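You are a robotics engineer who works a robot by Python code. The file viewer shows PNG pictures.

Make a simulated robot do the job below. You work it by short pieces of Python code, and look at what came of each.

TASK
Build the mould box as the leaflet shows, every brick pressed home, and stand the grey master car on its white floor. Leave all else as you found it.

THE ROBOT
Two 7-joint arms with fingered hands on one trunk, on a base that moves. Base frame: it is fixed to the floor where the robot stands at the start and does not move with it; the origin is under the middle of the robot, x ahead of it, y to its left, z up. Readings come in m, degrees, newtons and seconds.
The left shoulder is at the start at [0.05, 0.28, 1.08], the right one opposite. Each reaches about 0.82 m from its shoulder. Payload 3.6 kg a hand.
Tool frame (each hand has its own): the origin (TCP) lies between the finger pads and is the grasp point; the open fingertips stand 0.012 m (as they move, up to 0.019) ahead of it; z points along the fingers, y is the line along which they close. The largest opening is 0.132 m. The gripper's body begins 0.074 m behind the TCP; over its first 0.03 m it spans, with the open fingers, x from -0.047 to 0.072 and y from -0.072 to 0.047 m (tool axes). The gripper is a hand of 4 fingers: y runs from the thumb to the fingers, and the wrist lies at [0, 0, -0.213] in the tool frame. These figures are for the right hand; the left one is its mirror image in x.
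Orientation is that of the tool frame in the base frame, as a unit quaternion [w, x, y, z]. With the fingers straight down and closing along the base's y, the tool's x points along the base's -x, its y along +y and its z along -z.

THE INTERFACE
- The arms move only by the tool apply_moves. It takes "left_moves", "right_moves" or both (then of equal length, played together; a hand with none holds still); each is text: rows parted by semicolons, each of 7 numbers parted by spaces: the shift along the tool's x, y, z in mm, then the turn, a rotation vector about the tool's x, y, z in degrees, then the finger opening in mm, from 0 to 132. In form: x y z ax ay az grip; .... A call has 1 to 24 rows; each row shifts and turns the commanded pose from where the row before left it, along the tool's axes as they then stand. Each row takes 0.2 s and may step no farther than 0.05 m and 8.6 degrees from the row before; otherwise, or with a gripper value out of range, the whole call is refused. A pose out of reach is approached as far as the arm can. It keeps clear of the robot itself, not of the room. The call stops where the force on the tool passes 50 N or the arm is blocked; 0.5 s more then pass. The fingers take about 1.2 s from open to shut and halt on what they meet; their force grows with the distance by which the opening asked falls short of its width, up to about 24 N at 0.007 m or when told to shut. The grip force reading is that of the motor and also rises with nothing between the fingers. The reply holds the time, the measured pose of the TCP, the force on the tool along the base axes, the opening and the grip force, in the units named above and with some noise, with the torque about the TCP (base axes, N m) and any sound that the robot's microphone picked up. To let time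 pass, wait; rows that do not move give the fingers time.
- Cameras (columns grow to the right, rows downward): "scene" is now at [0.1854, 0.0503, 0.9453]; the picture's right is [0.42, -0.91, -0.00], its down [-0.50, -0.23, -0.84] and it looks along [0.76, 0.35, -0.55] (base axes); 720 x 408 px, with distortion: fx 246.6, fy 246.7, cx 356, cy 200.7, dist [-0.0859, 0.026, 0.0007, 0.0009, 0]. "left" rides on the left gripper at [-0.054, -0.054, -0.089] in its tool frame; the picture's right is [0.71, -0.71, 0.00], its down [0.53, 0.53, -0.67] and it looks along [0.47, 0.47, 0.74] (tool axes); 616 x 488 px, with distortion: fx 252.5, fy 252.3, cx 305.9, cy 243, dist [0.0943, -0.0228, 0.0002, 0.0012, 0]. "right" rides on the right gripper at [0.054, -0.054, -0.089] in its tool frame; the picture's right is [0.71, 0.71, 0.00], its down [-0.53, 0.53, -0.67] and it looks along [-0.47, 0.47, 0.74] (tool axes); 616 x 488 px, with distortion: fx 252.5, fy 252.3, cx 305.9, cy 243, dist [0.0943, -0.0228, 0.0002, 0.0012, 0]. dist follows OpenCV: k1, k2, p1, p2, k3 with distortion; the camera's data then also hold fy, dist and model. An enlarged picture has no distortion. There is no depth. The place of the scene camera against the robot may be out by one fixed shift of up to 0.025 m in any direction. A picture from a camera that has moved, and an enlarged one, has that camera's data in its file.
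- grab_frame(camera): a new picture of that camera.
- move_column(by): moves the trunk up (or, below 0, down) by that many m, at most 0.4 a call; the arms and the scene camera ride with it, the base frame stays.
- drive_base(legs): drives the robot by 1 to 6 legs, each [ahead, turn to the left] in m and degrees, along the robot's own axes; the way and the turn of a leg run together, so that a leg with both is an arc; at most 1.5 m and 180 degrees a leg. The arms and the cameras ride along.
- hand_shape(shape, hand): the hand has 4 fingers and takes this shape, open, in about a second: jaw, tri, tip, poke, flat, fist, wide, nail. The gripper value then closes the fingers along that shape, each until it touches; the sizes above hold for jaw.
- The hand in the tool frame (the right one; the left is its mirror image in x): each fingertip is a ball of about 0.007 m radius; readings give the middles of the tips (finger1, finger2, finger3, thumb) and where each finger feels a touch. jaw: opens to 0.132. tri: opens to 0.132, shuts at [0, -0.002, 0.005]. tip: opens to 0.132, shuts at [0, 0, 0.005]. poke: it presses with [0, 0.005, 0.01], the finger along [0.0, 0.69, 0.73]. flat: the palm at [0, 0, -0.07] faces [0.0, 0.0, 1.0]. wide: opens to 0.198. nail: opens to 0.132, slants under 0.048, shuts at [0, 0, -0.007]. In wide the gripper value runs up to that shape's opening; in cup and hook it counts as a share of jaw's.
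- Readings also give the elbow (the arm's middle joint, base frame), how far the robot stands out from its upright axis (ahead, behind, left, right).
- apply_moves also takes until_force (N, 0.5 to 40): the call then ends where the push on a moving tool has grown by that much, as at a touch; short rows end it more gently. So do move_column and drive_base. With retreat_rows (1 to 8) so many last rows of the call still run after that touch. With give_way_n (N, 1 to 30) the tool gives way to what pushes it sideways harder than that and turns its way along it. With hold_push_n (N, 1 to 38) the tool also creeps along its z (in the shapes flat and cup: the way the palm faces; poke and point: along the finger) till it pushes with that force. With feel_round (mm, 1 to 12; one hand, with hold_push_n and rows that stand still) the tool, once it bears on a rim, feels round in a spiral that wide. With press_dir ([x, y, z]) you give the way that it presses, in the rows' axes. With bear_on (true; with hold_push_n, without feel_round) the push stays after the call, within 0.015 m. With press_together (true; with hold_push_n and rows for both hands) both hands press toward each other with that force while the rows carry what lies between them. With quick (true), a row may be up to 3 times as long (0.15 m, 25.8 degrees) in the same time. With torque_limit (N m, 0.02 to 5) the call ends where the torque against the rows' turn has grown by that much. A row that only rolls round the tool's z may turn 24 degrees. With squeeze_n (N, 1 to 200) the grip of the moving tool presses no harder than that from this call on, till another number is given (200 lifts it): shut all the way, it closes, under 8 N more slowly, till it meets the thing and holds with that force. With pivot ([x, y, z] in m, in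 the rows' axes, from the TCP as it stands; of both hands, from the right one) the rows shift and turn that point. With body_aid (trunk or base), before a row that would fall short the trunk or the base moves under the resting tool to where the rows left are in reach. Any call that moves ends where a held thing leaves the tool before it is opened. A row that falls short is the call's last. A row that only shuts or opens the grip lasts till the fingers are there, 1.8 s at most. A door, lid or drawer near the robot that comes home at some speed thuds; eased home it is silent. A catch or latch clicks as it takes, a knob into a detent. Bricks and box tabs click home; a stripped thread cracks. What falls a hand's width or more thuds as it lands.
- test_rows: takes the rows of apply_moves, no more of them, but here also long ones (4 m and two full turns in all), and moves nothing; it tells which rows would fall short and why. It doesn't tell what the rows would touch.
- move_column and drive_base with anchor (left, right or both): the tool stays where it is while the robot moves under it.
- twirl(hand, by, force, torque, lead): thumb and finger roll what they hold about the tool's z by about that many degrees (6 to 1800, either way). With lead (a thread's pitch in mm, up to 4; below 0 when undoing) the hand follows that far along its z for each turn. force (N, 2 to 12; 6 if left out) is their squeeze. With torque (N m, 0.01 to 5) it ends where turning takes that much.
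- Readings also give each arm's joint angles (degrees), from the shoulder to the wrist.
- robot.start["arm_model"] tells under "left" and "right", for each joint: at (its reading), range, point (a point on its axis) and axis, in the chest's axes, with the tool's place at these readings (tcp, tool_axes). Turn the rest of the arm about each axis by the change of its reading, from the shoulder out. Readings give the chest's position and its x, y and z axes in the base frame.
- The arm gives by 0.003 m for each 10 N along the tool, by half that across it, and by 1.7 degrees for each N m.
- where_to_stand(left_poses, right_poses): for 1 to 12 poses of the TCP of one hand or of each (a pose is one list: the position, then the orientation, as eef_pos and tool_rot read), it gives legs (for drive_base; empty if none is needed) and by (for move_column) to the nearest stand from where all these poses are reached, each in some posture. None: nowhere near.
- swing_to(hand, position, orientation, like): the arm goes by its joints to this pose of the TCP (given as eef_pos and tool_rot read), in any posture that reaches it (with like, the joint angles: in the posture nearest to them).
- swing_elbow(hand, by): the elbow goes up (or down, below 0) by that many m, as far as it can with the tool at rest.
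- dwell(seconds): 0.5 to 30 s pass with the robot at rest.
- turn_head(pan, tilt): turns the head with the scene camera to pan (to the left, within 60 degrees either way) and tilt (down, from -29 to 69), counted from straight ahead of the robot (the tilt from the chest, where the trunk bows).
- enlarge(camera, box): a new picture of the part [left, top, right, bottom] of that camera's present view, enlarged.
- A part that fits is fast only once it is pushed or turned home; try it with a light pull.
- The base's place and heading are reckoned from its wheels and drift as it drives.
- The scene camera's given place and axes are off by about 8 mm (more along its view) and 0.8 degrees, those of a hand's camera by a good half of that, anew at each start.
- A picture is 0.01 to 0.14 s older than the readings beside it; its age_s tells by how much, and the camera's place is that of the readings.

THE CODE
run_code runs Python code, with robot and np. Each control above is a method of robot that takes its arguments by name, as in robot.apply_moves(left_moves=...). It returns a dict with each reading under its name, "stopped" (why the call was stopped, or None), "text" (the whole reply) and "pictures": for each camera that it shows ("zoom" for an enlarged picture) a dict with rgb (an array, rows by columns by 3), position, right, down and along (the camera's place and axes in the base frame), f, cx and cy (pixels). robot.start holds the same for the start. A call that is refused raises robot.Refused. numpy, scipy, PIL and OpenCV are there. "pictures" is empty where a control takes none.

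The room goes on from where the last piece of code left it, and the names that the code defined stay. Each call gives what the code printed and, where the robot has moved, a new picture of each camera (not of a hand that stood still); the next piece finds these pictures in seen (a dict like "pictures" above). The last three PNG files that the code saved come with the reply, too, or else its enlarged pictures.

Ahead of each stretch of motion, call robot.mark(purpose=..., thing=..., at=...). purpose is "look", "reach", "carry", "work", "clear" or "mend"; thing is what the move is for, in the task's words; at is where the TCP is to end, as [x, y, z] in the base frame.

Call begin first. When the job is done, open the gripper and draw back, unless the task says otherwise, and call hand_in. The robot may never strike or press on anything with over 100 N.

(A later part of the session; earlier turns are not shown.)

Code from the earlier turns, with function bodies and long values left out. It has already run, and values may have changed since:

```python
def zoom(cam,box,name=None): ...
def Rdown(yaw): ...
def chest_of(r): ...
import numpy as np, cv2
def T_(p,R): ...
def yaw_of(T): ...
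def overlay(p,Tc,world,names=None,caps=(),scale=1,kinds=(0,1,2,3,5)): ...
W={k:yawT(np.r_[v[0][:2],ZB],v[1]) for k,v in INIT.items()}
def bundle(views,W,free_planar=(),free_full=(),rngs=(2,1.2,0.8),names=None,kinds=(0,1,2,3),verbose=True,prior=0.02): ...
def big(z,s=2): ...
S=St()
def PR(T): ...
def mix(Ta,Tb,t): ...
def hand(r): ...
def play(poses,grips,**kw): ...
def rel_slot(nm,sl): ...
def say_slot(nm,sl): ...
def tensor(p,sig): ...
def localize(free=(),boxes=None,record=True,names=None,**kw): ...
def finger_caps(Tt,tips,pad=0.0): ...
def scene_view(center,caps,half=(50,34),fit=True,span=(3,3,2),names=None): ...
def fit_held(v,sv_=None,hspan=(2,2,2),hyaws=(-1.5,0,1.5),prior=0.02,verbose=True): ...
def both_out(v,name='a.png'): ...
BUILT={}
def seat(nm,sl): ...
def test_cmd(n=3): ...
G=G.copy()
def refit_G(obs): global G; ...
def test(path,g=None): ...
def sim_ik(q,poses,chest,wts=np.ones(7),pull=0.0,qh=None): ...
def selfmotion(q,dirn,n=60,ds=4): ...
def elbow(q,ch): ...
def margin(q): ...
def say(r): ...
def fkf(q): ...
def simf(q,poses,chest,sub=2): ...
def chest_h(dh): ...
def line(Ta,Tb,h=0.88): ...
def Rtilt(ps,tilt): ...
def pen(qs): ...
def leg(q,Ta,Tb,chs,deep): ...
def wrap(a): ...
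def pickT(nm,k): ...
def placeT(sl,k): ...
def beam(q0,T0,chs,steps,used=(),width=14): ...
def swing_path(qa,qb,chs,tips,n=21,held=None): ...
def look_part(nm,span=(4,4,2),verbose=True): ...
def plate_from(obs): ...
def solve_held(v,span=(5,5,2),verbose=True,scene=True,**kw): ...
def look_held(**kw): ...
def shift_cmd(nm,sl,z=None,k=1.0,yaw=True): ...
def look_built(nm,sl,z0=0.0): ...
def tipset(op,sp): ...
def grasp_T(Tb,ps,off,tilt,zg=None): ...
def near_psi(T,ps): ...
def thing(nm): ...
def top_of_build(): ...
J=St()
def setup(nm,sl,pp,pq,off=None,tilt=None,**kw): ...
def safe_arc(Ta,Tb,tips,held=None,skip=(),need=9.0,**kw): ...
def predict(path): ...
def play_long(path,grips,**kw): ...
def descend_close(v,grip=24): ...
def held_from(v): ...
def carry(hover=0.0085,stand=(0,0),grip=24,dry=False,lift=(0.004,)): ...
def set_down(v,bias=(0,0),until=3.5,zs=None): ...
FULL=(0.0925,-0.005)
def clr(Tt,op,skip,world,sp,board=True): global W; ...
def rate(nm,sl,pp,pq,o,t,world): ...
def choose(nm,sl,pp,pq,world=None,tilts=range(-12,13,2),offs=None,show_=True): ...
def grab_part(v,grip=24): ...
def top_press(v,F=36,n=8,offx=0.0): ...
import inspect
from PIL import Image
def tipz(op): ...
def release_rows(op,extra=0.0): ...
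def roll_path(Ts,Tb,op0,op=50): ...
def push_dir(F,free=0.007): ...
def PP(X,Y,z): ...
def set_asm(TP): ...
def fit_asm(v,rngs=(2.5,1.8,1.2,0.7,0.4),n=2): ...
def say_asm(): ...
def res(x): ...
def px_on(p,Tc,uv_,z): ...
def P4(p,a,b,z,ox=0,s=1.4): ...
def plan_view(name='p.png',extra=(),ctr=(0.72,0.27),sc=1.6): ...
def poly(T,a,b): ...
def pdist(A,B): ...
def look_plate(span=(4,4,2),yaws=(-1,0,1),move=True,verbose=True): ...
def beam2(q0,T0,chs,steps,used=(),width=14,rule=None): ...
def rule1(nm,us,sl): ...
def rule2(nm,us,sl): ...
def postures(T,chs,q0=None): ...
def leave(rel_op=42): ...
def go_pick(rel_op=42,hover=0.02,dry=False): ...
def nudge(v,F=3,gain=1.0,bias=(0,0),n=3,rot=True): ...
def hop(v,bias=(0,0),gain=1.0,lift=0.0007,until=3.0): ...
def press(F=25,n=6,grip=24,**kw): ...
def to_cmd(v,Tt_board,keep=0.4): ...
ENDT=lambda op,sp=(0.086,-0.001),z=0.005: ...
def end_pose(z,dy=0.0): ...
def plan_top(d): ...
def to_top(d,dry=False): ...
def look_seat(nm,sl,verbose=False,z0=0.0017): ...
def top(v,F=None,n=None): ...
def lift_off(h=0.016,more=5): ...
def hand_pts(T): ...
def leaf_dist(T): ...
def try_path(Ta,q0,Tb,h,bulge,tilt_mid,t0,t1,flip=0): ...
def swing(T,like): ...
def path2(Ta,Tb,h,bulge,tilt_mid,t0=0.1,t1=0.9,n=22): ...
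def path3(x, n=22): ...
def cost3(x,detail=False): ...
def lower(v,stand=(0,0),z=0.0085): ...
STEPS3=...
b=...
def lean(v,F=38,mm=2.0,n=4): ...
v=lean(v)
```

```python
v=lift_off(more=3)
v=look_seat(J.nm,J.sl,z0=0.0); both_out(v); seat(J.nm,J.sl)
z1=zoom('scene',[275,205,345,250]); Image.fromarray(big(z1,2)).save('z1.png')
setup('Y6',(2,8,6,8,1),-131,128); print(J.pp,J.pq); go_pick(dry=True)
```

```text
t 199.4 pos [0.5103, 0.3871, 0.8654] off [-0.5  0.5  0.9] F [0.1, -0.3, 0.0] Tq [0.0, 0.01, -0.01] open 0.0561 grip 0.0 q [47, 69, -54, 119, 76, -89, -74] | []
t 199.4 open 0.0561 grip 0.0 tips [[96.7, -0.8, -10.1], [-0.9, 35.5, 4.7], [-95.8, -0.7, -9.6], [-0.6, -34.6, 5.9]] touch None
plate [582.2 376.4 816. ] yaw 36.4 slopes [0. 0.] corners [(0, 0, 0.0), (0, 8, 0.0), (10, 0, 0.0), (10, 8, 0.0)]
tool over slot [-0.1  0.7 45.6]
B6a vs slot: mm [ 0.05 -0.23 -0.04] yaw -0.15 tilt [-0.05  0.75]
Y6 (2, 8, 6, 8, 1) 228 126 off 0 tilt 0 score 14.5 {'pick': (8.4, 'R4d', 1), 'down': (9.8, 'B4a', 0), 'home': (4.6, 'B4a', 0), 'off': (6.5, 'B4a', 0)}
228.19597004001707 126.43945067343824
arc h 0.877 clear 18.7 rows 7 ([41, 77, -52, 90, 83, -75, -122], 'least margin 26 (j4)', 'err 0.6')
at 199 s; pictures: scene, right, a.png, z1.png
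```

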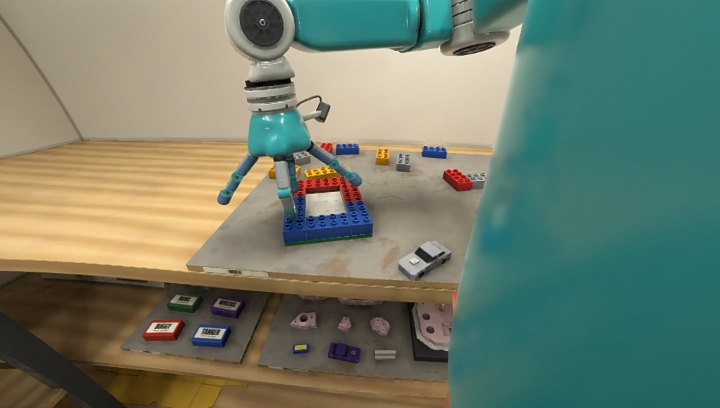

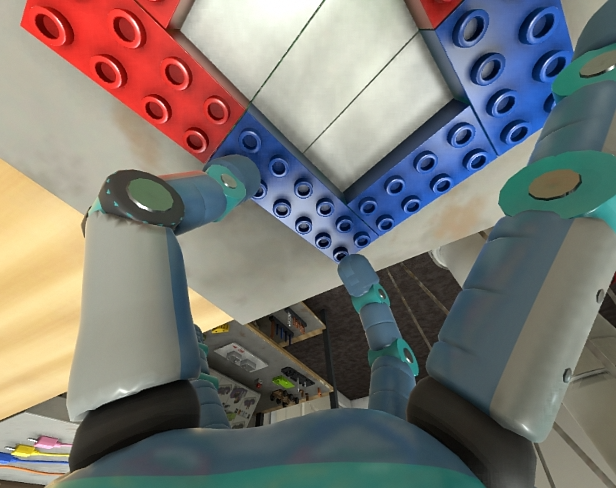

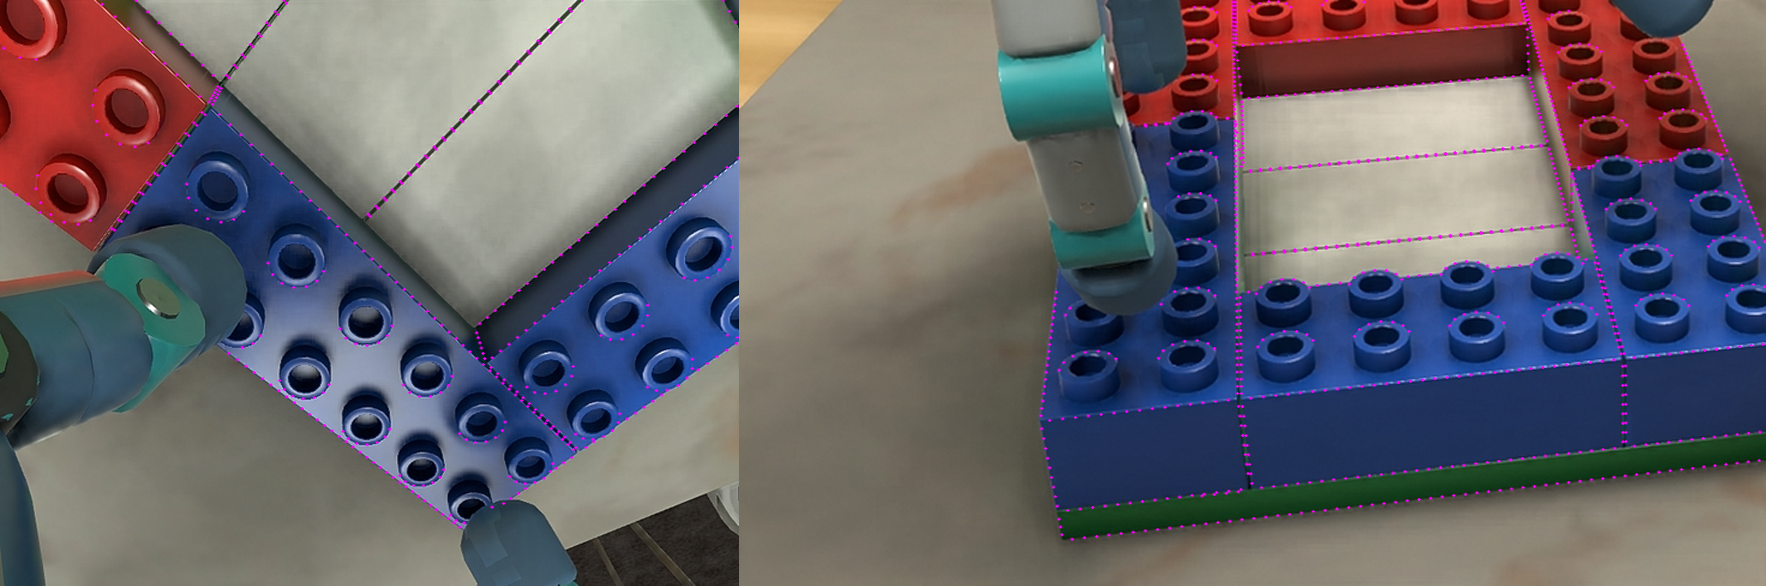

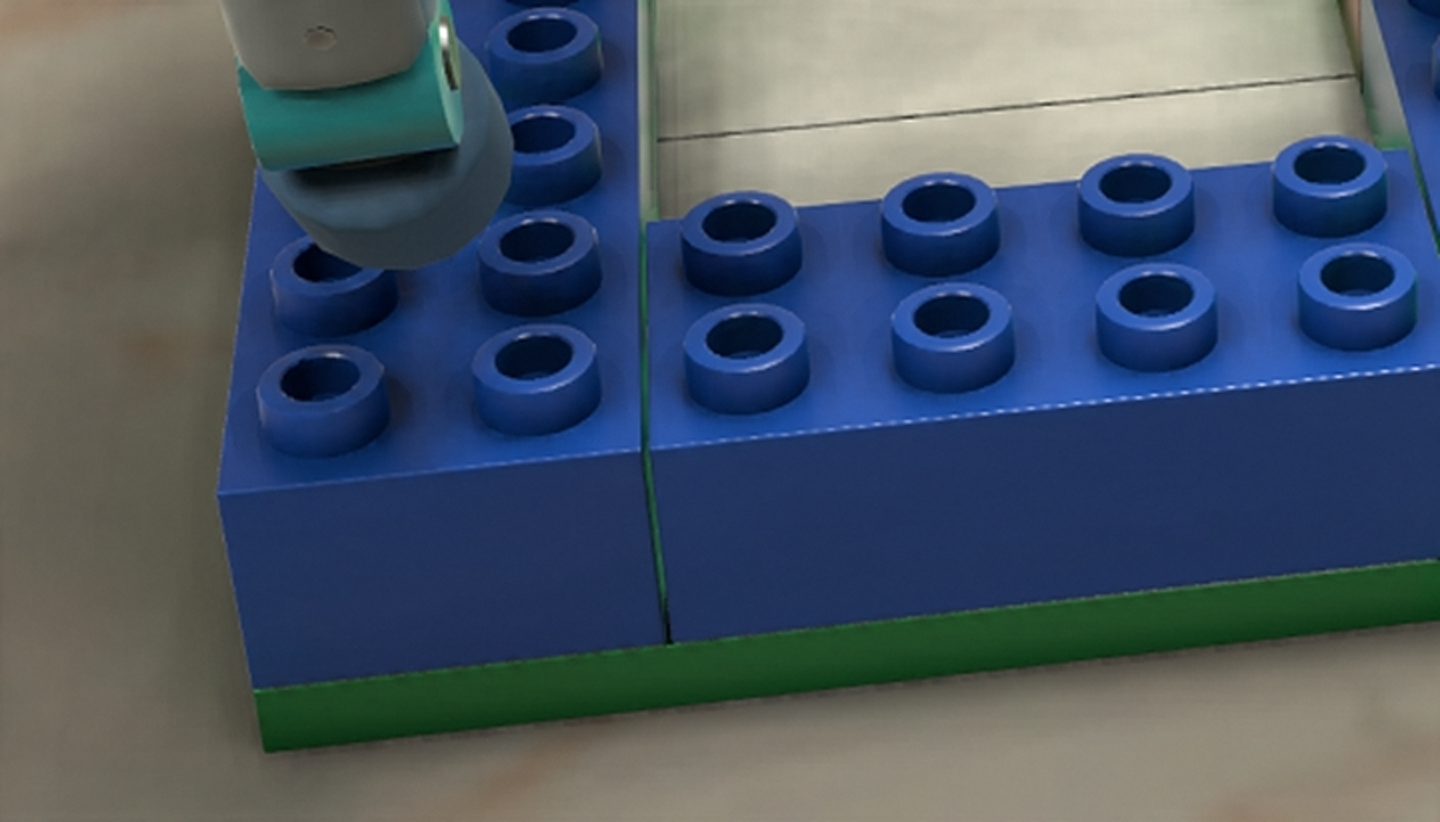

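```python
v=go_pick()
if v:
    print('finger clear of the box',clr(grasp_T(W[J.nm],J.pp,J.off,J.tilt),42,[J.nm],W,FULL))
    v=grab_part(v)
if v: v=carry(stand=(0,0))
```

```text
arc h 0.877 clear 18.7 rows 7 ([41, 77, -52, 90, 83, -75, -122], 'least margin 26 (j4)', 'err 0.6')
t 201.1 pos [0.6825, 0.4383, 0.8541] off [-1.4 -0.9 -0.7] F [0.4, -0.3, -0.6] Tq [0.0, 0.01, 0.04] open 0.0429 grip 0.1 q [41, 78, -50, 92, 84, -78, -122] | []
fit px: {'Y6': (0.46, 447)}
Y6 seen off by [-0.9 -0.5 -0.8] yaw 0.08 in tool ([0.74, -0.57, 40.62], 'yaw 0.02', 'zaxis deg', [-0.16, 0.1])
finger clear of the box (8.1, 'R4d', 1)
t 203.4 pos [0.6834, 0.4401, 0.8364] off [-0.5  1.5  0.2] F [0.2, -0.8, 0.0] Tq [-0.02, -0.02, 0.0] open 0.03 grip 20.5 q [40, 77, -51, 90, 83, -76, -122] | ['right_touch: [-, [-0.0003, 0.016, 0.0037], -, [-0.0004, -0.0149, 0.0038]]']
t 203.4 open 0.03 grip 20.5 tips [[87.1, -0.3, -2.2], [-0.3, 20.5, 3.7], [-89.2, -0.1, -3.9], [0.1, -19.8, 3.1]] touch [None, [-0.0003, 0.016, 0.0037], None, [-0.0004, -0.0149, 0.0038]]
fit px: {'Y6': (0.55, 438)}
Y6 seen off by [ 0.1 -0.9  1.4] yaw -0.35 in tool ([-1.01, 0.76, 22.22], 'yaw 0.36', 'zaxis deg', [0.07, 0.06])
arc h 0.881 clear 11.7 rows 17 ([28, 88, -48, 125, 77, -72, 4], 'least margin 18 (j4)', 'err 0.2')
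t 207.0 pos [0.5955, 0.3285, 0.8683] off [ 0.4 -0.4 -0.3] F [0.1, -0.5, -0.2] Tq [0.01, -0.01, -0.02] open 0.03 grip 19.5 q [30, 91, -47, 126, 80, -73, 4] | ['right_touch: [-, [-0.0003, 0.0163, 0.0041], -, [0.0, -0.0147, 0.0039]]']
t 207.0 open 0.03 grip 19.5 tips [[75.0, 0.3, 3.6], [-0.3, 20.5, 3.7], [-75.4, 0.0, 4.1], [0.1, -19.8, 3.1]] touch [None, [-0.0003, 0.0163, 0.0041], None, [0.0, -0.0147, 0.0039]]
coarse [-1.  0.  0.] 0.746 0.86
fit px: {'B4c': (0.26, 144), 'B4a': (0.27, 314), 'P': (0.19, 84), 'R6a': (0.14, 92), 'R4d': (0.28, 196), 'B6a': (0.31, 218), 'T4b': (0.04, 22), 'T4c': (0.25, 68), 'T4a': (0.18, 68), 'R4a': (0.32, 133)}
fit px: {'Y6': (0.32, 954)}
held moved by ([0.3, 0.5, 0.4], [0.59, -0.34, 0.14])
vision-cmd ([0.1, 0.6, -1.1], [-0.02, 0.16, 0.13]) in tool ([-0.72, 0.27, 21.83], 'yaw 0.21', 'zaxis deg', [-0.27, 0.65])
Y6 vs slot: mm [ 0.13 -0.02  7.79] yaw 0.27 tilt [0.48 0.51]
at 207 s; pictures: scene, right, a.png
```

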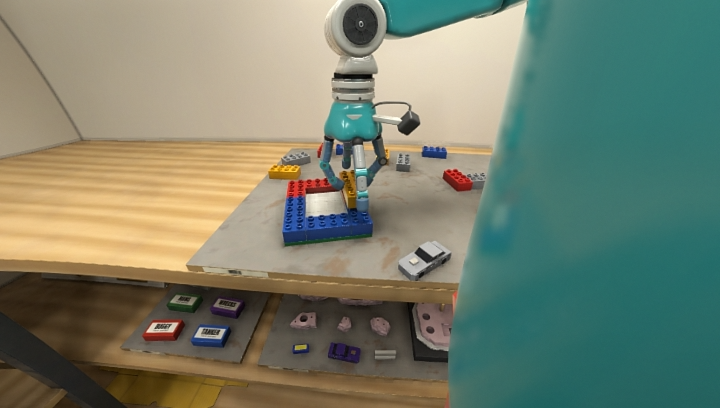

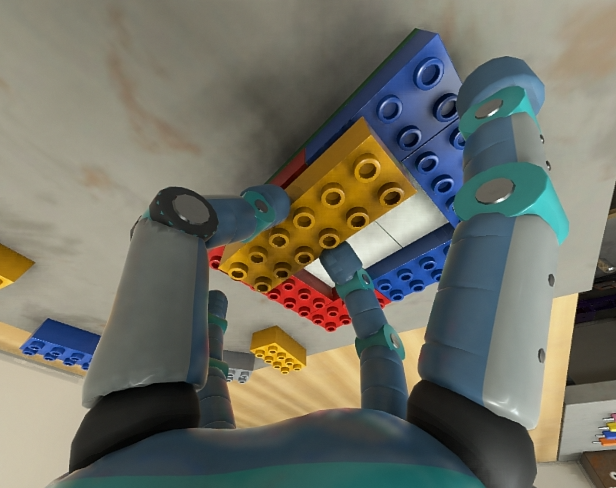

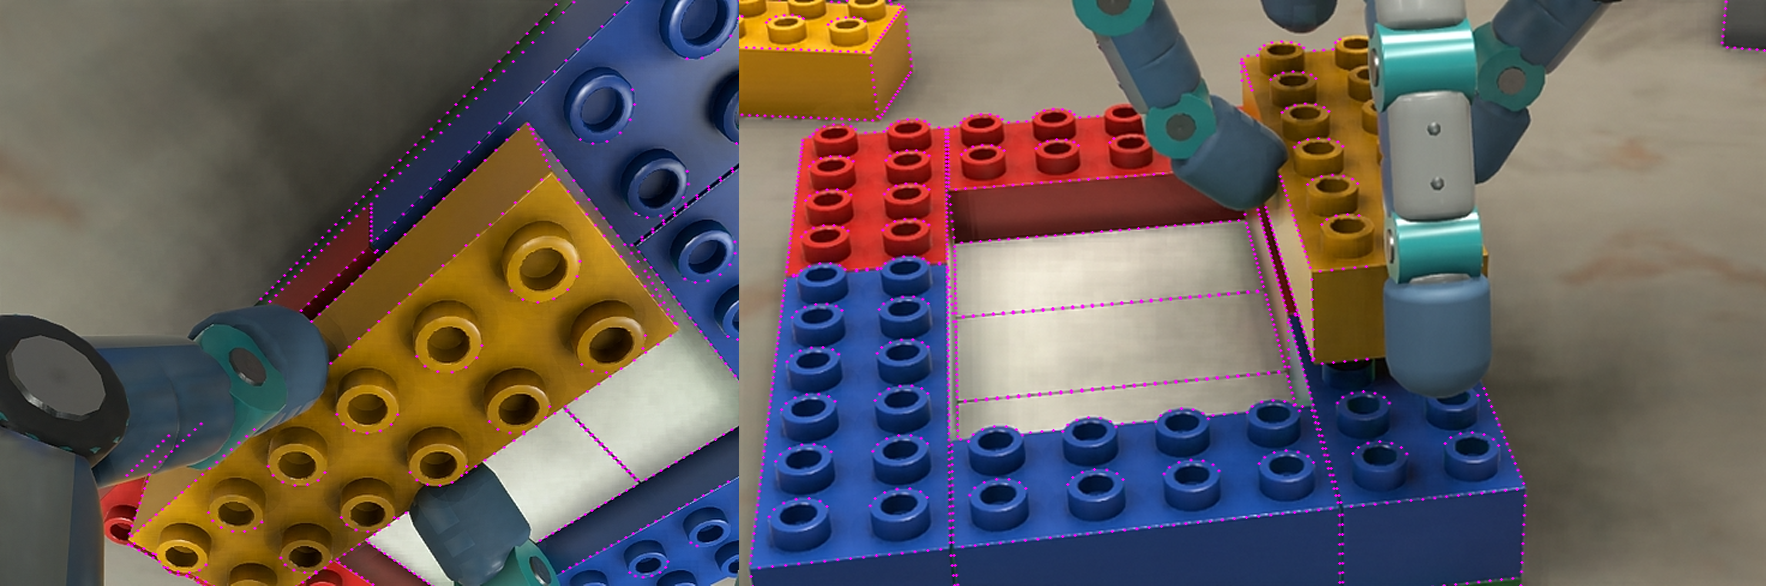

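```python
def inline():
    D=rel_slot(J.nm,J.sl); return D[2,3]<0.00385 and np.abs(D[:2,3]).max()<0.00045 and abs(yaw_of(D))<0.5 and np.abs(np.degrees(D[:2,2])).max()<1.3
v=set_down(v); both_out(v); print(inline())
```

```text
t 209.1 pos [0.5959, 0.3297, 0.8646] off [0.7 1.4 4. ] F [-0.3, -2.3, 2.1] Tq [-0.01, -0.03, -0.04] open 0.03 grip 21.0 q [30, 90, -47, 126, 79, -72, 4] | ['right_touch: [-, [-0.0004, 0.0164, 0.0042], -, [0.0002, -0.0143, 0.0043]]', "stopped in row 7 (right hand): the force on the tool changed by as much as was asked; the commanded pose now lies on the row's line, as far along as the tool got"]
Y6 vs slot: mm [ 0.05 -0.02  3.54] yaw -0.01 tilt [-0.04 -0.11]
([-0.62, 0.17, 21.5], 'yaw 0.39', 'zaxis deg', [-0.31, 0.39])
True
at 209 s; pictures: scene, right, a.png
```

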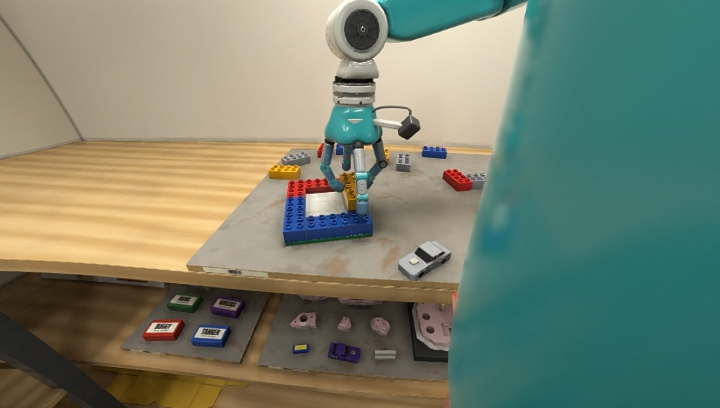

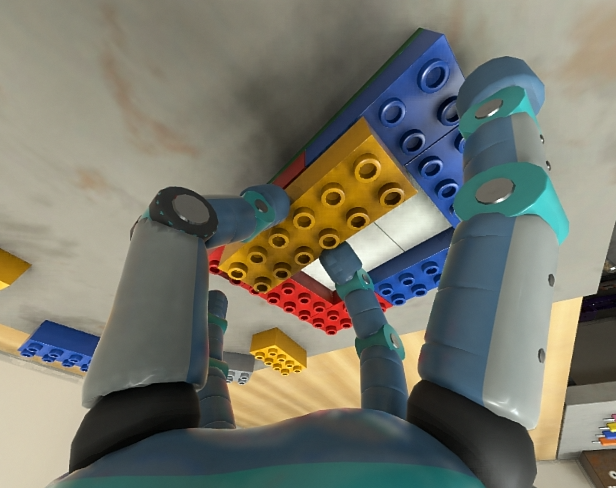

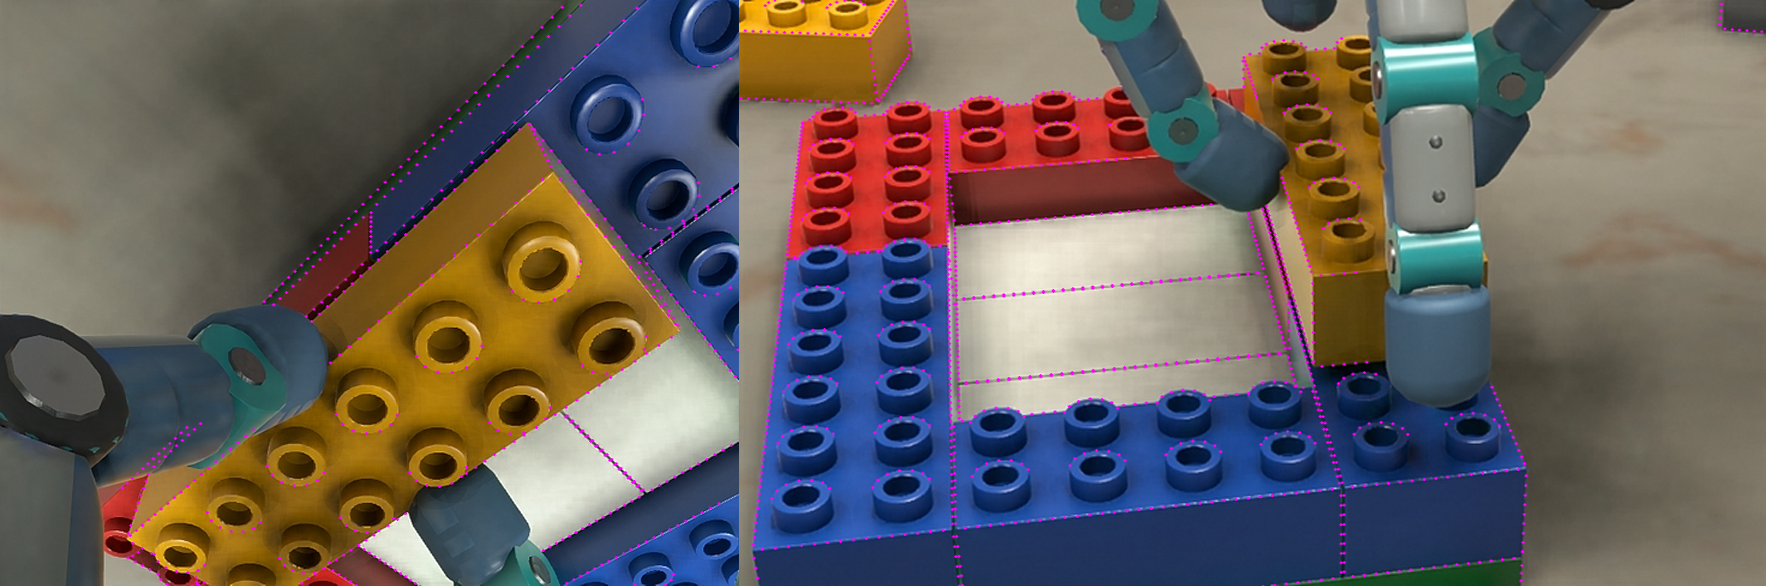

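```python
exec(inspect.getsource(plan_top).replace("for te in (0,2,-2,4,-4):","for te in ((0,1.5,-1.5) if J.nm[1]=='6' else (0,1.5,-1.5,3,-3)):").replace("tilt %d","tilt %.1f"))
v=to_top(90)
if v and inline(): v=top(v)
both_out(v)
```

```text
top press psi -143.5 tilt 0.0 idle clear 17.4
([33, 92, -49, 126, 82, -73, -86], 'least margin 17 (j4)', 'err 0.0') [(5.3, 'Y6'), (9.1, 'Y6'), (12.4, 'Y6'), (12.7, 'Y6'), (12.4, 'Y6'), (7.1, 'Y6'), (5.6, 'Y6'), (4.7, 'Y6'), (4.7, 'Y6')]
t 211.8 pos [0.5963, 0.3318, 0.8799] off [-0.4  0.8  0.1] F [-0.4, 0.2, 0.1] Tq [0.01, -0.01, -0.03] open 0.0542 grip 0.1 q [32, 92, -47, 127, 82, -73, -86] | []
Y6 vs slot: mm [0.04 0.01 3.51] yaw -0.01 tilt [-0.1  -0.05]
tool over slot [ 1.3  1.7 41.7]
t 212.3 pos [0.5971, 0.3299, 0.8736] off [ 0.6  0.5 -0.7] F [-0.9, -0.2, 0.9] Tq [-0.01, 0.0, 0.03] open 0.0542 grip 0.0 q [32, 92, -48, 126, 82, -73, -86] | ['right_touch: [-, -, -, [0.0041, -0.0371, 0.0109]]']
t 214.4 pos [0.5972, 0.3295, 0.8663] off [ 0.7  0.1 -8. ] F [-2.8, 0.0, 34.0] Tq [0.04, -0.09, -0.01] open 0.0533 grip 3.8 q [30, 91, -48, 126, 79, -71, -86] | ['right_mean force: [-1.59, 0.32, 26.87]', 'right_touch: [-, [0.0014, 0.0262, 0.0086], -, [0.0009, -0.0279, 0.0091]]', 'heard: click']
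t 214.4 open 0.0533 grip 3.8 tips [[84.7, -0.4, 0.0], [-0.5, 28.2, 2.3], [-85.9, 0.5, -1.4], [-0.5, -26.2, 2.5]] touch [None, [0.0014, 0.0262, 0.0086], None, [0.0009, -0.0279, 0.0091]]
Y6 vs slot: mm [ 0.04 -0.01  0.02] yaw -0.01 tilt [0.1  0.06]
tool over slot [-0.6  0.1 27.6]
at 214 s; pictures: scene, right, a.png
```

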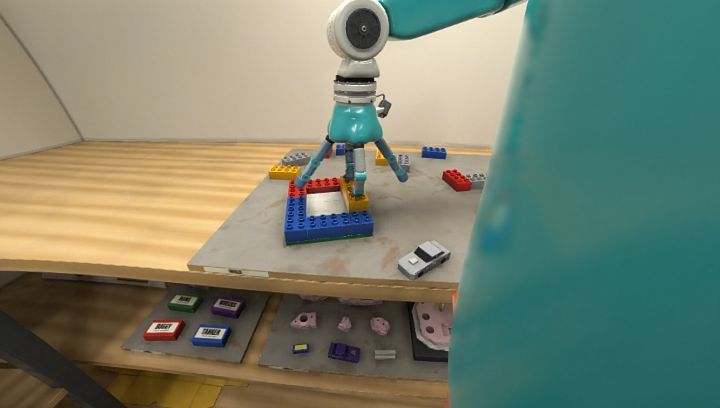

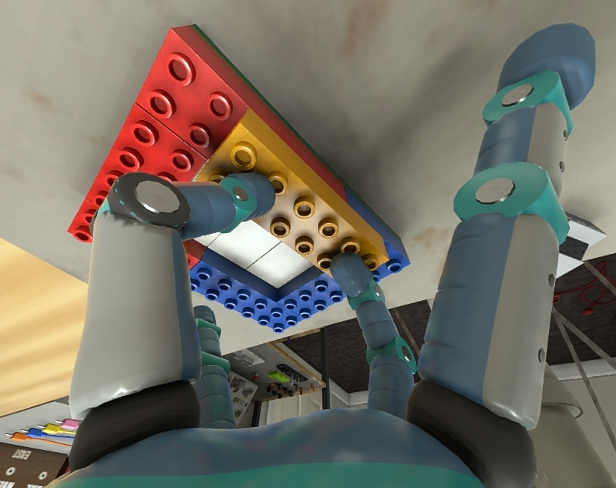

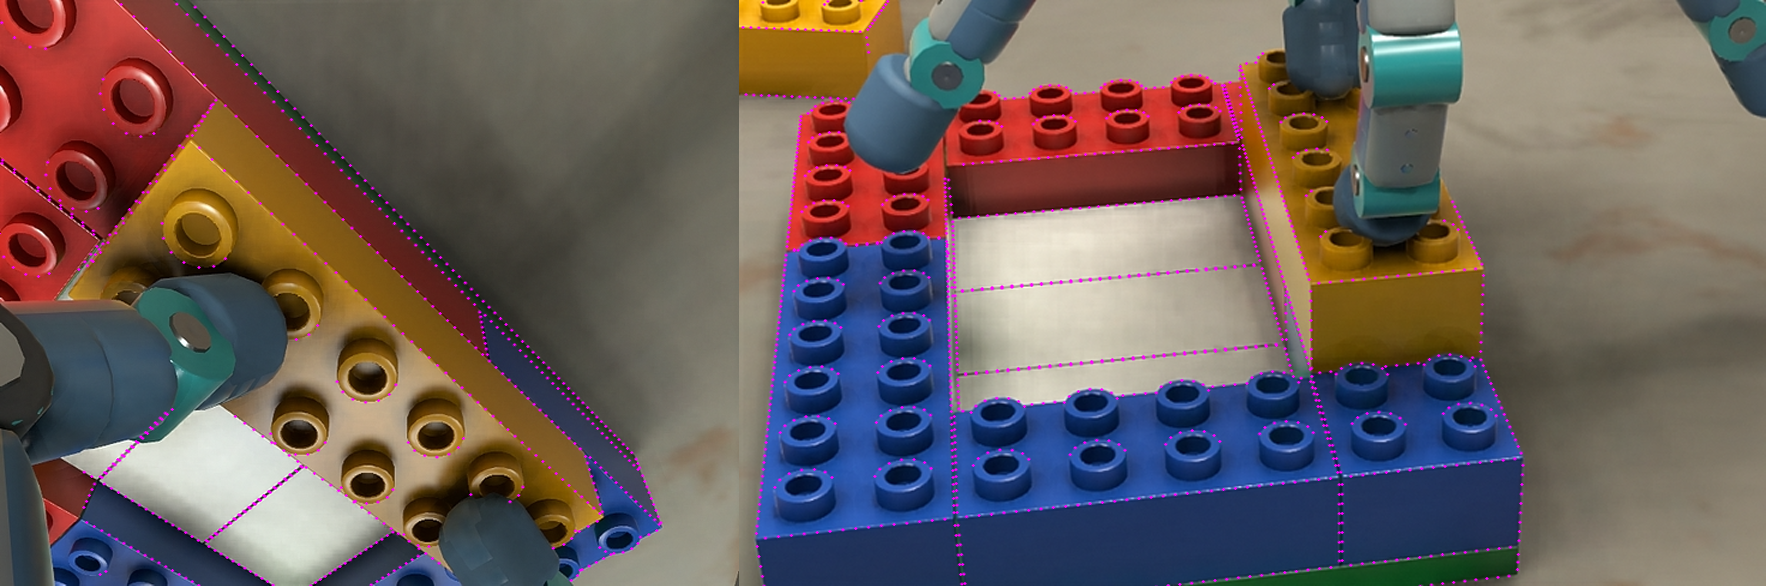

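```python
seat(J.nm,J.sl); v=lift_off(more=3)
for nm,pp,pq in (('Y4b',110,38),('Y4b',110,218),('Y4b',290,218),('Y4a',202,218),('Y4a',22,38),('Y4a',202,38)):
    choose(nm,(0,2,4,8,1),pp,pq,offs=range(-18,19,2))
Image.fromarray(overlay(v['full'],v['Tc'],W,caps=v['caps'],scale=1.2,kinds=(0,1,2,3))).save('a.png')
```

```text
t 215.5 pos [0.5961, 0.3286, 0.884] off [-1.1 -0.9 -0.3] F [-0.1, 0.3, 1.0] Tq [0.01, -0.05, 0.01] open 0.0569 grip 0.2 q [32, 93, -47, 128, 83, -73, -86] | []
t 215.5 open 0.0569 grip 0.2 tips [[91.2, 0.6, -5.4], [-0.6, 34.8, 5.4], [-95.4, -0.7, -9.2], [-0.2, -35.1, 4.8]] touch None
plate [583.4 375.5 816. ] yaw 36.7 slopes [0. 0.] corners [(0, 0, 0.0), (0, 8, 0.0), (10, 0, 0.0), (10, 8, 0.0)]
tool over slot [-2.1  0.3 45.6]
Y4b (0, 2, 4, 8, 1) 109 397 off 14 tilt 0 score 1.8 {'pick': (-1.9, 'G4b', 3), 'down': (7.1, 'Y6', 3), 'home': (4.4, 'R4a', 0), 'off': (6.4, 'R4a', 0)}
Y4b (0, 2, 4, 8, 1) 109 217 off -10 tilt 0 score 13.8 {'pick': (4.0, 'G4b', 3), 'down': (3.2, 'Y6', 1), 'home': (2.2, 'Y6', 1), 'off': (2.6, 'Y6', 1)}
Y4b (0, 2, 4, 8, 1) 289 217 off -14 tilt 0 score 1.8 {'pick': (-1.9, 'G4b', 1), 'down': (7.1, 'Y6', 1), 'home': (4.4, 'R4a', 2), 'off': (6.4, 'R4a', 2)}
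Y4a (0, 2, 4, 8, 1) 201 217 off -12 tilt 0 score 13.7 {'pick': (2.0, 'G4a', 3), 'down': (5.1, 'Y6', 1), 'home': (4.2, 'Y6', 1), 'off': (4.6, 'Y6', 1)}
Y4a (0, 2, 4, 8, 1) 21 397 off 12 tilt 0 score 13.7 {'pick': (2.0, 'G4a', 1), 'down': (5.1, 'Y6', 3), 'home': (4.2, 'Y6', 3), 'off': (4.6, 'Y6', 3)}
Y4a (0, 2, 4, 8, 1) 201 397 off 10 tilt 0 score 13.8 {'pick': (10.4, 'G4a', 3), 'down': (3.2, 'Y6', 3), 'home': (2.2, 'Y6', 3), 'off': (2.6, 'Y6', 3)}
at 216 s; pictures: scene, right, a.png
```

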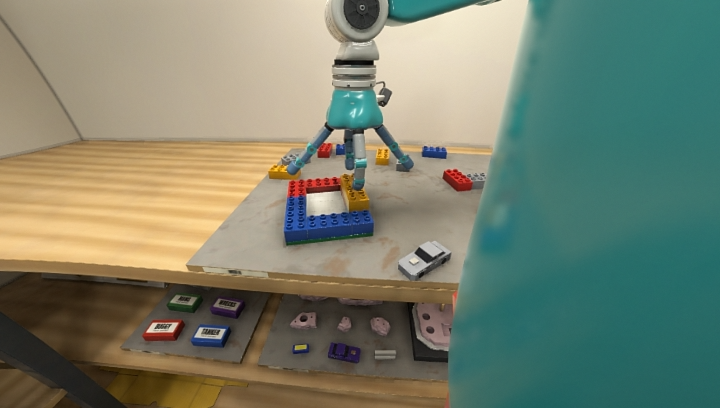

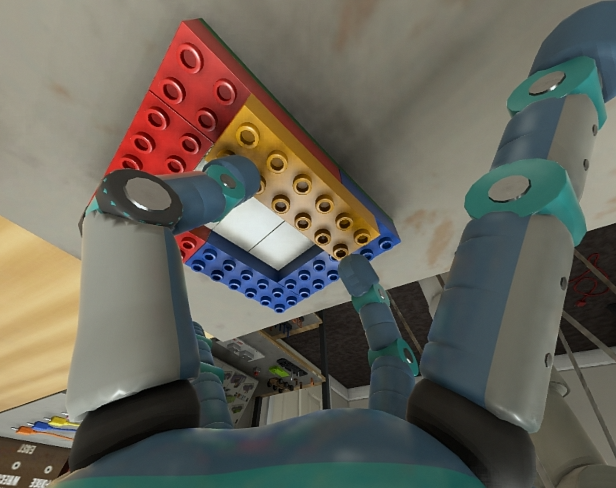

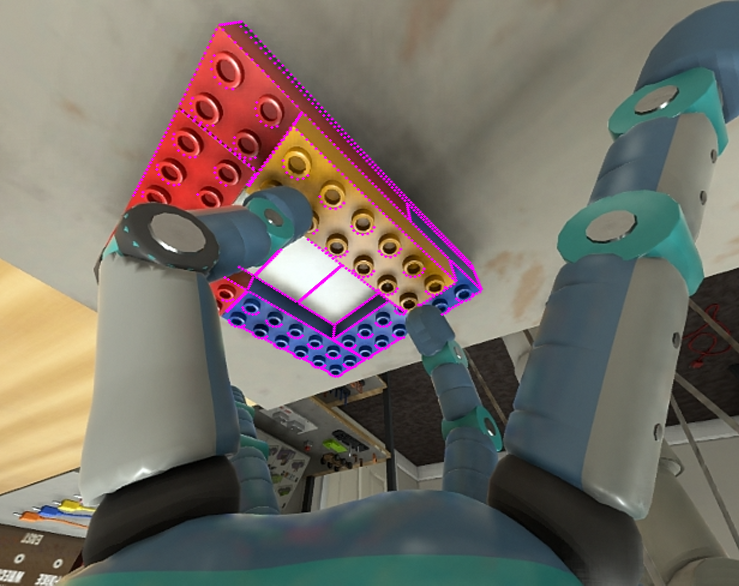

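```python
setup('Y4b',(0,2,4,8,1),109,217,off=-0.012,tilt=0); print(rate(J.nm,J.slt,J.pp,J.pq,-12,0,W))
v=go_pick()
if v:
    u=dict(v,pics=[zoom('right',[0,60,616,420])],names=['G4b'],free=False); bundle([u],W,free_planar=['G4b'],rngs=(1.8,1.0,.5),kinds=(0,1,2,3,4,6))
    c=clr(grasp_T(W[J.nm],J.pp,J.off,J.tilt),42,[J.nm],W,FULL); print('finger clear',c)
    if c[0]>2: v=grab_part(v)
    else: v=None
if v: v=carry(stand=(0.004,0))
```

```text
(13.66, {'pick': (5.8, 'G4b', 3), 'down': (5.1, 'Y6', 1), 'home': (4.2, 'Y6', 1), 'off': (4.6, 'Y6', 1)})
arc h 0.896 clear 18.7 rows 16 ([32, 84, -49, 67, 95, -70, -35], 'least margin 18 (j4)', 'err 0.2')
t 219.1 pos [0.8527, 0.3768, 0.854] off [ 0.3  0.7 -0.8] F [-0.1, -0.4, -0.3] Tq [0.02, 0.01, 0.02] open 0.042 grip 0.0 q [31, 86, -47, 70, 96, -73, -34] | []
fit px: {'Y4b': (0.27, 321)}
Y4b seen off by [0.7 1.6 1.1] yaw 0.02 in tool ([12.06, 1.1, 41.9], 'yaw 179.83', 'zaxis deg', [0.05, -0.1])
fit px: {'G4b': (0.42, 176)}
finger clear (5.8, 'G4b', 3)
t 221.5 pos [0.8526, 0.3778, 0.835] off [0.5 0.3 0.1] F [0.3, 0.3, 0.2] Tq [0.02, 0.01, -0.02] open 0.0295 grip 18.9 q [31, 84, -47, 68, 94, -71, -34] | ['right_touch: [-, [0.001, 0.0161, 0.0036], -, [0.0001, -0.015, 0.0036]]']
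t 221.5 open 0.0295 grip 18.9 tips [[87.2, 0.2, -2.1], [0.5, 20.5, 4.6], [-87.3, -0.7, -1.8], [0.5, -19.5, 4.3]] touch [None, [0.001, 0.0161, 0.0036], None, [0.0001, -0.015, 0.0036]]
fit px: {'Y4b': (1.18, 253)}
Y4b seen off by [-1.   3.3  1.4] yaw -1.24 in tool ([11.75, -0.89, 20.83], 'yaw -178.79', 'zaxis deg', [0.07, -0.04])
arc h 0.895 clear 11.9 rows 19 ([35, 81, -49, 108, 80, -76, -99], 'least margin 34 (j4)', 'err 0.2')
t 225.4 pos [0.6337, 0.3913, 0.8656] off [ 1.  -0.9 -1.6] F [0.3, -0.2, -0.3] Tq [-0.01, 0.0, 0.01] open 0.0295 grip 18.1 q [36, 83, -48, 109, 83, -77, -99] | ['right_touch: [-, [0.0004, 0.016, 0.0035], -, [0.0, -0.0146, 0.0038]]']
t 225.4 open 0.0295 grip 18.1 tips [[85.1, 0.3, -0.1], [0.5, 20.5, 4.6], [-84.2, 0.1, 0.3], [0.5, -19.5, 4.3]] touch [None, [0.0004, 0.016, 0.0035], None, [0.0, -0.0146, 0.0038]]
coarse [-1.  1.  0.] 0.726 0.797
fit px: {'R4a': (0.21, 365), 'Y6': (0.31, 554), 'P': (0.3, 160), 'R6a': (0.24, 180), 'R4d': (0.35, 169), 'T4b': (0.42, 24), 'T4c': (0.16, 29), 'T4a': (0.35, 49), 'B4c': (0.32, 43), 'B6a': (0.21, 324)}
fit px: {'Y4b': (0.49, 726)}
held moved by ([0.1, 1.1, -0.2], [-0.73, -1.23, 1.45])
vision-cmd ([-0.7, -0.6, -1.3], [-0.47, 0.3, -0.04]) in tool ([11.61, 0.24, 21.01], 'yaw 179.76', 'zaxis deg', [1.29, 0.7])
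Y4b vs slot: mm [-0.03 -1.75  7.08] yaw 1.41 tilt [-1.05  0.19]
at 225 s; pictures: scene, right, a.png
```

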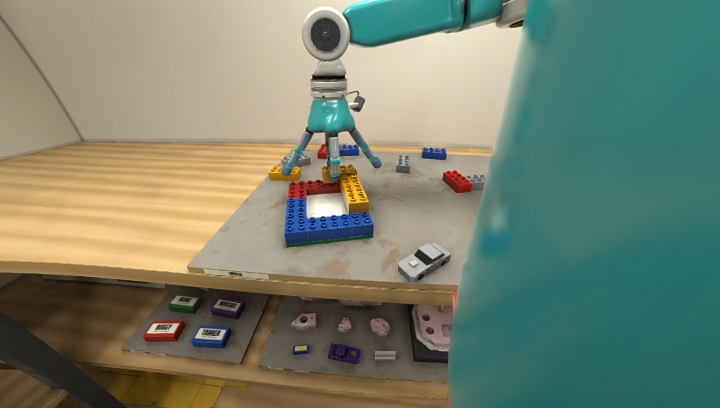

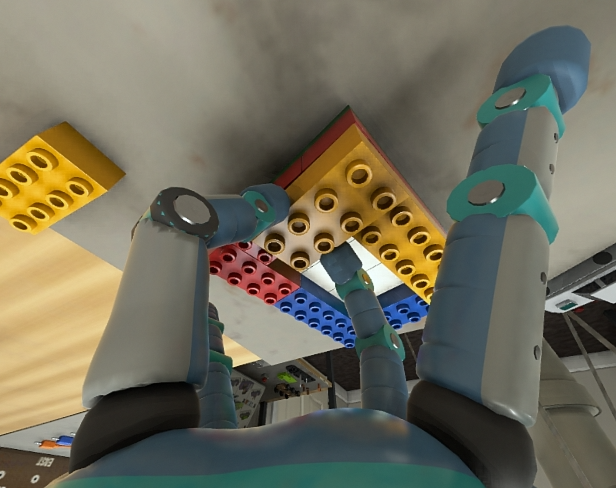

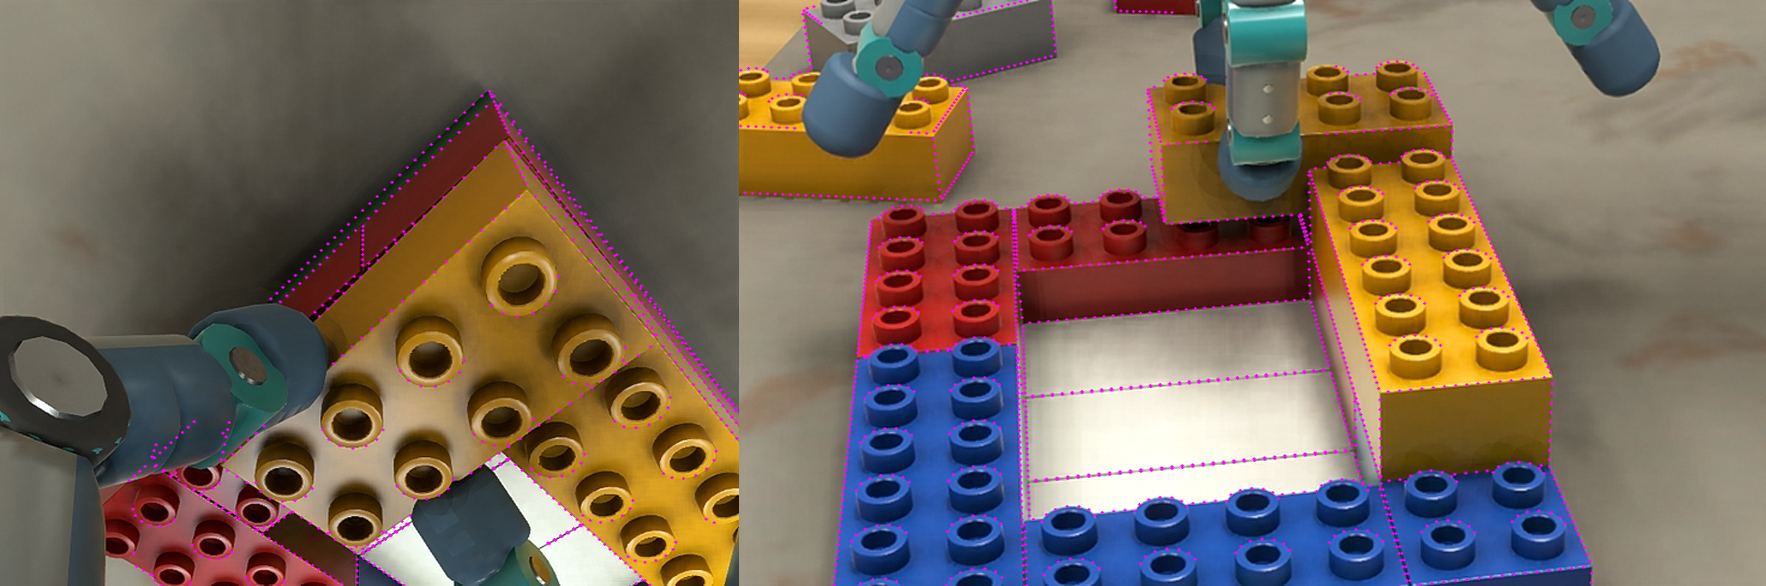

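```python
v=set_down(v); both_out(v); print(inline())
```

```text
t 227.2 pos [0.6314, 0.3915, 0.8627] off [-0.6  0.3  3.8] F [0.1, 0.1, 2.3] Tq [0.04, 0.0, -0.01] open 0.0295 grip 18.3 q [37, 82, -49, 109, 82, -78, -97] | ['right_touch: [-, [-0.0008, 0.016, 0.0044], -, [0.0005, -0.0148, 0.0035]]', "stopped in row 6 (right hand): the force on the tool changed by as much as was asked; the commanded pose now lies on the row's line, as far along as the tool got"]
Y4b vs slot: mm [0.07 0.01 3.32] yaw -0.03 tilt [0.32 0.29]
([11.64, 0.3, 20.69], 'yaw 179.87', 'zaxis deg', [0.84, 0.66])
True
at 227 s; pictures: scene, right, a.png
```

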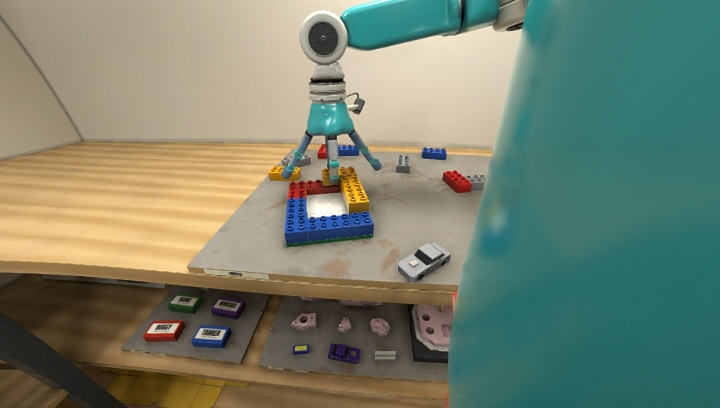

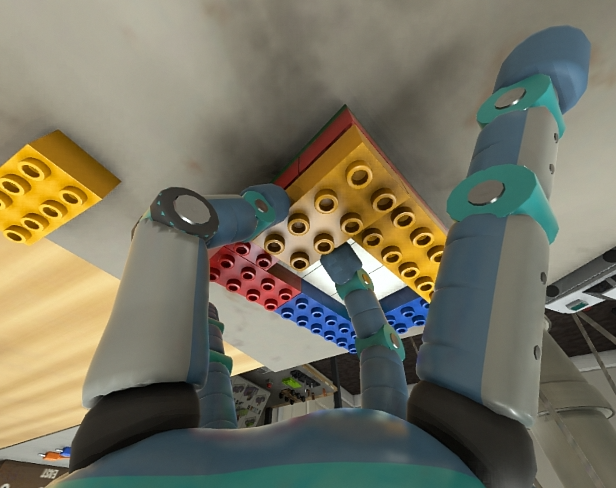

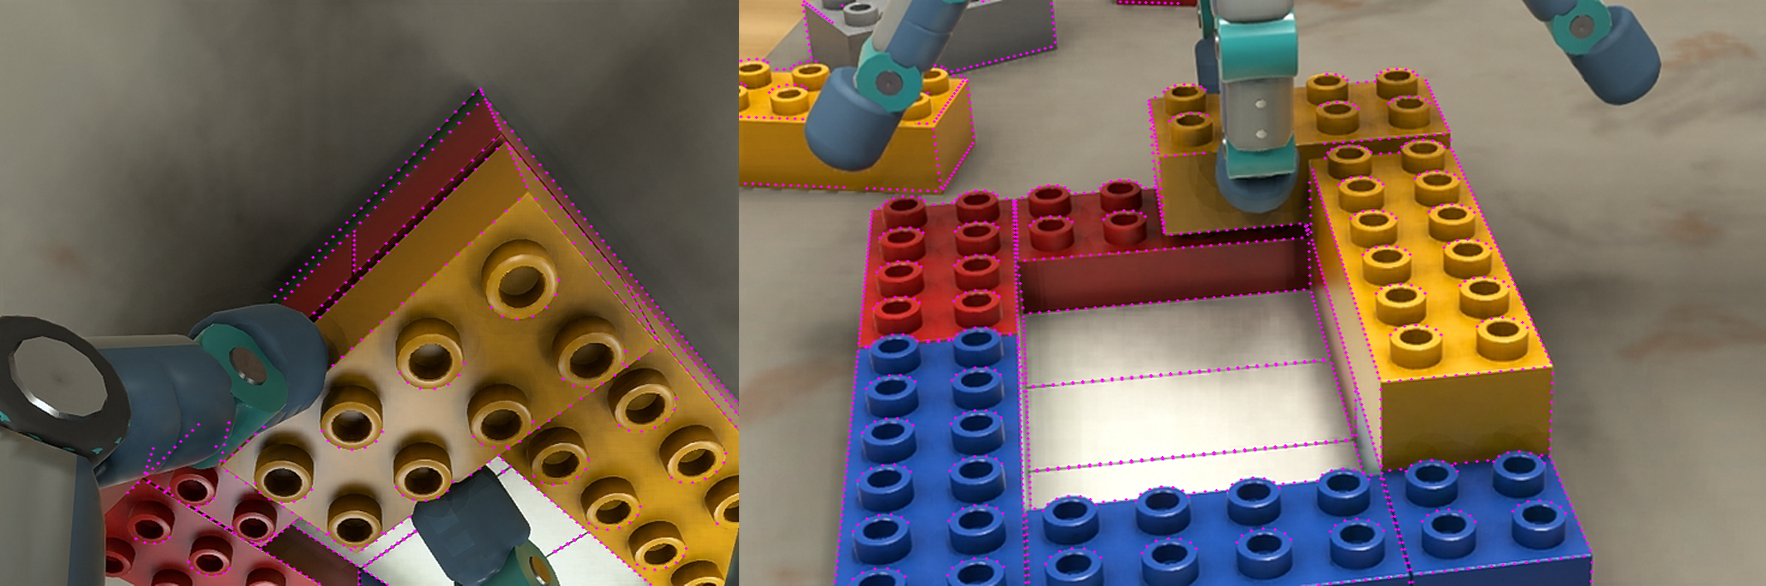

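```python
def replan(steps,d,width=14,rule=rule2):
    chs=chest_of(S.r); q0=np.array(S.r['right_joint angles']); Te=S.cmd
    if d:
        Te=G@T_((W['P']@J.sl)[:3,3]+[0,0,0.035],Rdown(J.pq+d)); qs,e=simf(q0,[PR(mix(S.cmd,Te,k)) for k in (.2,.4,.6,.8,1)],chs); q0=qs[-1]
    b=beam2(q0,Te,chs,steps,used=tuple(BUILT)+(J.nm,),width=width,rule=rule); print('roll',d,q0.round(),round(b[0]))
    for s_,h_ in zip(steps,b[4]): print('  ',s_[1],h_)
    return b
b=replan(STEPS3[2:],-90)
v=to_top(-90)
if v and inline(): v=top(v)
both_out(v)
```

```text
roll -90 [ 33.  85. -44. 111.  83. -77.  -8.] 969
   (8, 10, 4, 8, 1) ('G4a', -116, -142, [58, 54, -53, 42, 79, -81, -161], [30, 84, -49, 136, 72, -78, -72], 21, 28, 'roll', 90)
   (2, 8, 0, 2, 1) ('G6', -145, 128, [22, 121, -88, 109, 120, -25, -154], [40, 69, -47, 115, 74, -87, 8], 53, 79, 'roll', 90)
   (0, 2, 0, 4, 1) ('G4b', 106, 38, [22, 97, -54, 87, 102, -57, -26], [44, 74, -53, 104, 80, -80, 86], 15, 14, 'roll', 90)
   (8, 10, 0, 4, 1) ('Y4a', 22, 38, [53, 60, -56, 69, 80, -80, 81], [44, 73, -57, 128, 73, -83, 112], 13, 12, 'roll', 90)
   (0, 4, 6, 8, 2) ('R4c', 127, 128, [30, 117, -85, 112, 104, -33, -45], [43, 93, -61, 117, 86, -69, -5], 34, 42)
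   (4, 10, 6, 8, 2) ('B6b', 154, 128, [51, 125, -126, 101, 136, -25, -122], [30, 91, -46, 133, 79, -74, 10], 32, 61, 'roll', 90)
   (0, 2, 2, 6, 2) ('B4b', -148, -142, [55, 60, -52, 25, 85, -78, -153], [41, 81, -50, 109, 83, -79, -95], 74, 26)
   (8, 10, 2, 6, 2) ('R4b', 113, -142, [56, 57, -51, 34, 75, -75, -41], [39, 80, -52, 133, 75, -82, -70], 40, 34)
   (6, 10, 0, 2, 2) ('B4d', -165, 128, [22, 94, -60, 59, 118, -60, -145], [45, 71, -53, 124, 76, -86, 19], 35, 51, 'roll', -90)
   (0, 6, 0, 2, 2) ('R6b', 25, 128, [34, 114, -113, 81, 162, -34, -14], [48, 74, -55, 110, 80, -82, 3], 245, 58, 'roll', -90)
top press psi 126.8 tilt 3.0 idle clear 3.2
([34, 85, -45, 109, 87, -78, -11], 'least margin 32 (j4)', 'err 0.0') [(5.9, 'Y4b'), (9.0, 'Y6'), (9.2, 'Y6'), (10.5, 'Y6'), (7.2, 'Y4b'), (5.4, 'Y4b'), (5.8, 'Y4b'), (4.9, 'Y4b'), (4.7, 'Y4b')]
t 230.7 pos [0.6399, 0.3832, 0.8777] off [ 1.2  0.5 -2.1] F [-0.4, 0.9, -0.6] Tq [0.0, 0.01, 0.02] open 0.0204 grip 0.1 q [33, 85, -43, 109, 87, -79, -11] | []
Y4b vs slot: mm [0.09 0.09 3.28] yaw -0.17 tilt [ 0.2  -0.67]
tool over slot [-0.  -0.9 40.2]
t 231.3 pos [0.6387, 0.3819, 0.8734] off [-0.2 -0.7 -1. ] F [0.2, 0.6, 1.2] Tq [0.03, 0.0, -0.01] open 0.0204 grip 0.2 q [33, 84, -44, 108, 86, -79, -11] | ['right_touch: [-, [-0.0036, 0.0224, 0.0103], -, [0.004, -0.0222, 0.0099]]']
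t 233.2 pos [0.6398, 0.3831, 0.8655] off [ 0.9  0.5 -8.9] F [-2.2, -0.3, 29.0] Tq [0.06, -0.06, 0.01] open 0.025 grip 13.9 q [32, 84, -44, 108, 85, -77, -11] | ['right_mean force: [-0.73, 0.28, 20.49]', 'right_touch: [-, [-0.0017, 0.0108, 0.008], -, [-0.0018, -0.0108, 0.009]]', 'heard: click']
t 233.2 open 0.025 grip 13.9 tips [[82.3, 0.3, 1.2], [-0.2, 12.6, 1.0], [-85.2, -0.3, -1.1], [0.2, -10.0, 1.4]] touch [None, [-0.0017, 0.0108, 0.008], None, [-0.0018, -0.0108, 0.009]]
Y4b vs slot: mm [ 0.09  0.09 -0.11] yaw -0.22 tilt [-0.2  -0.69]
tool over slot [-0.2 -0.7 27. ]
at 233 s; pictures: scene, right, a.png
```

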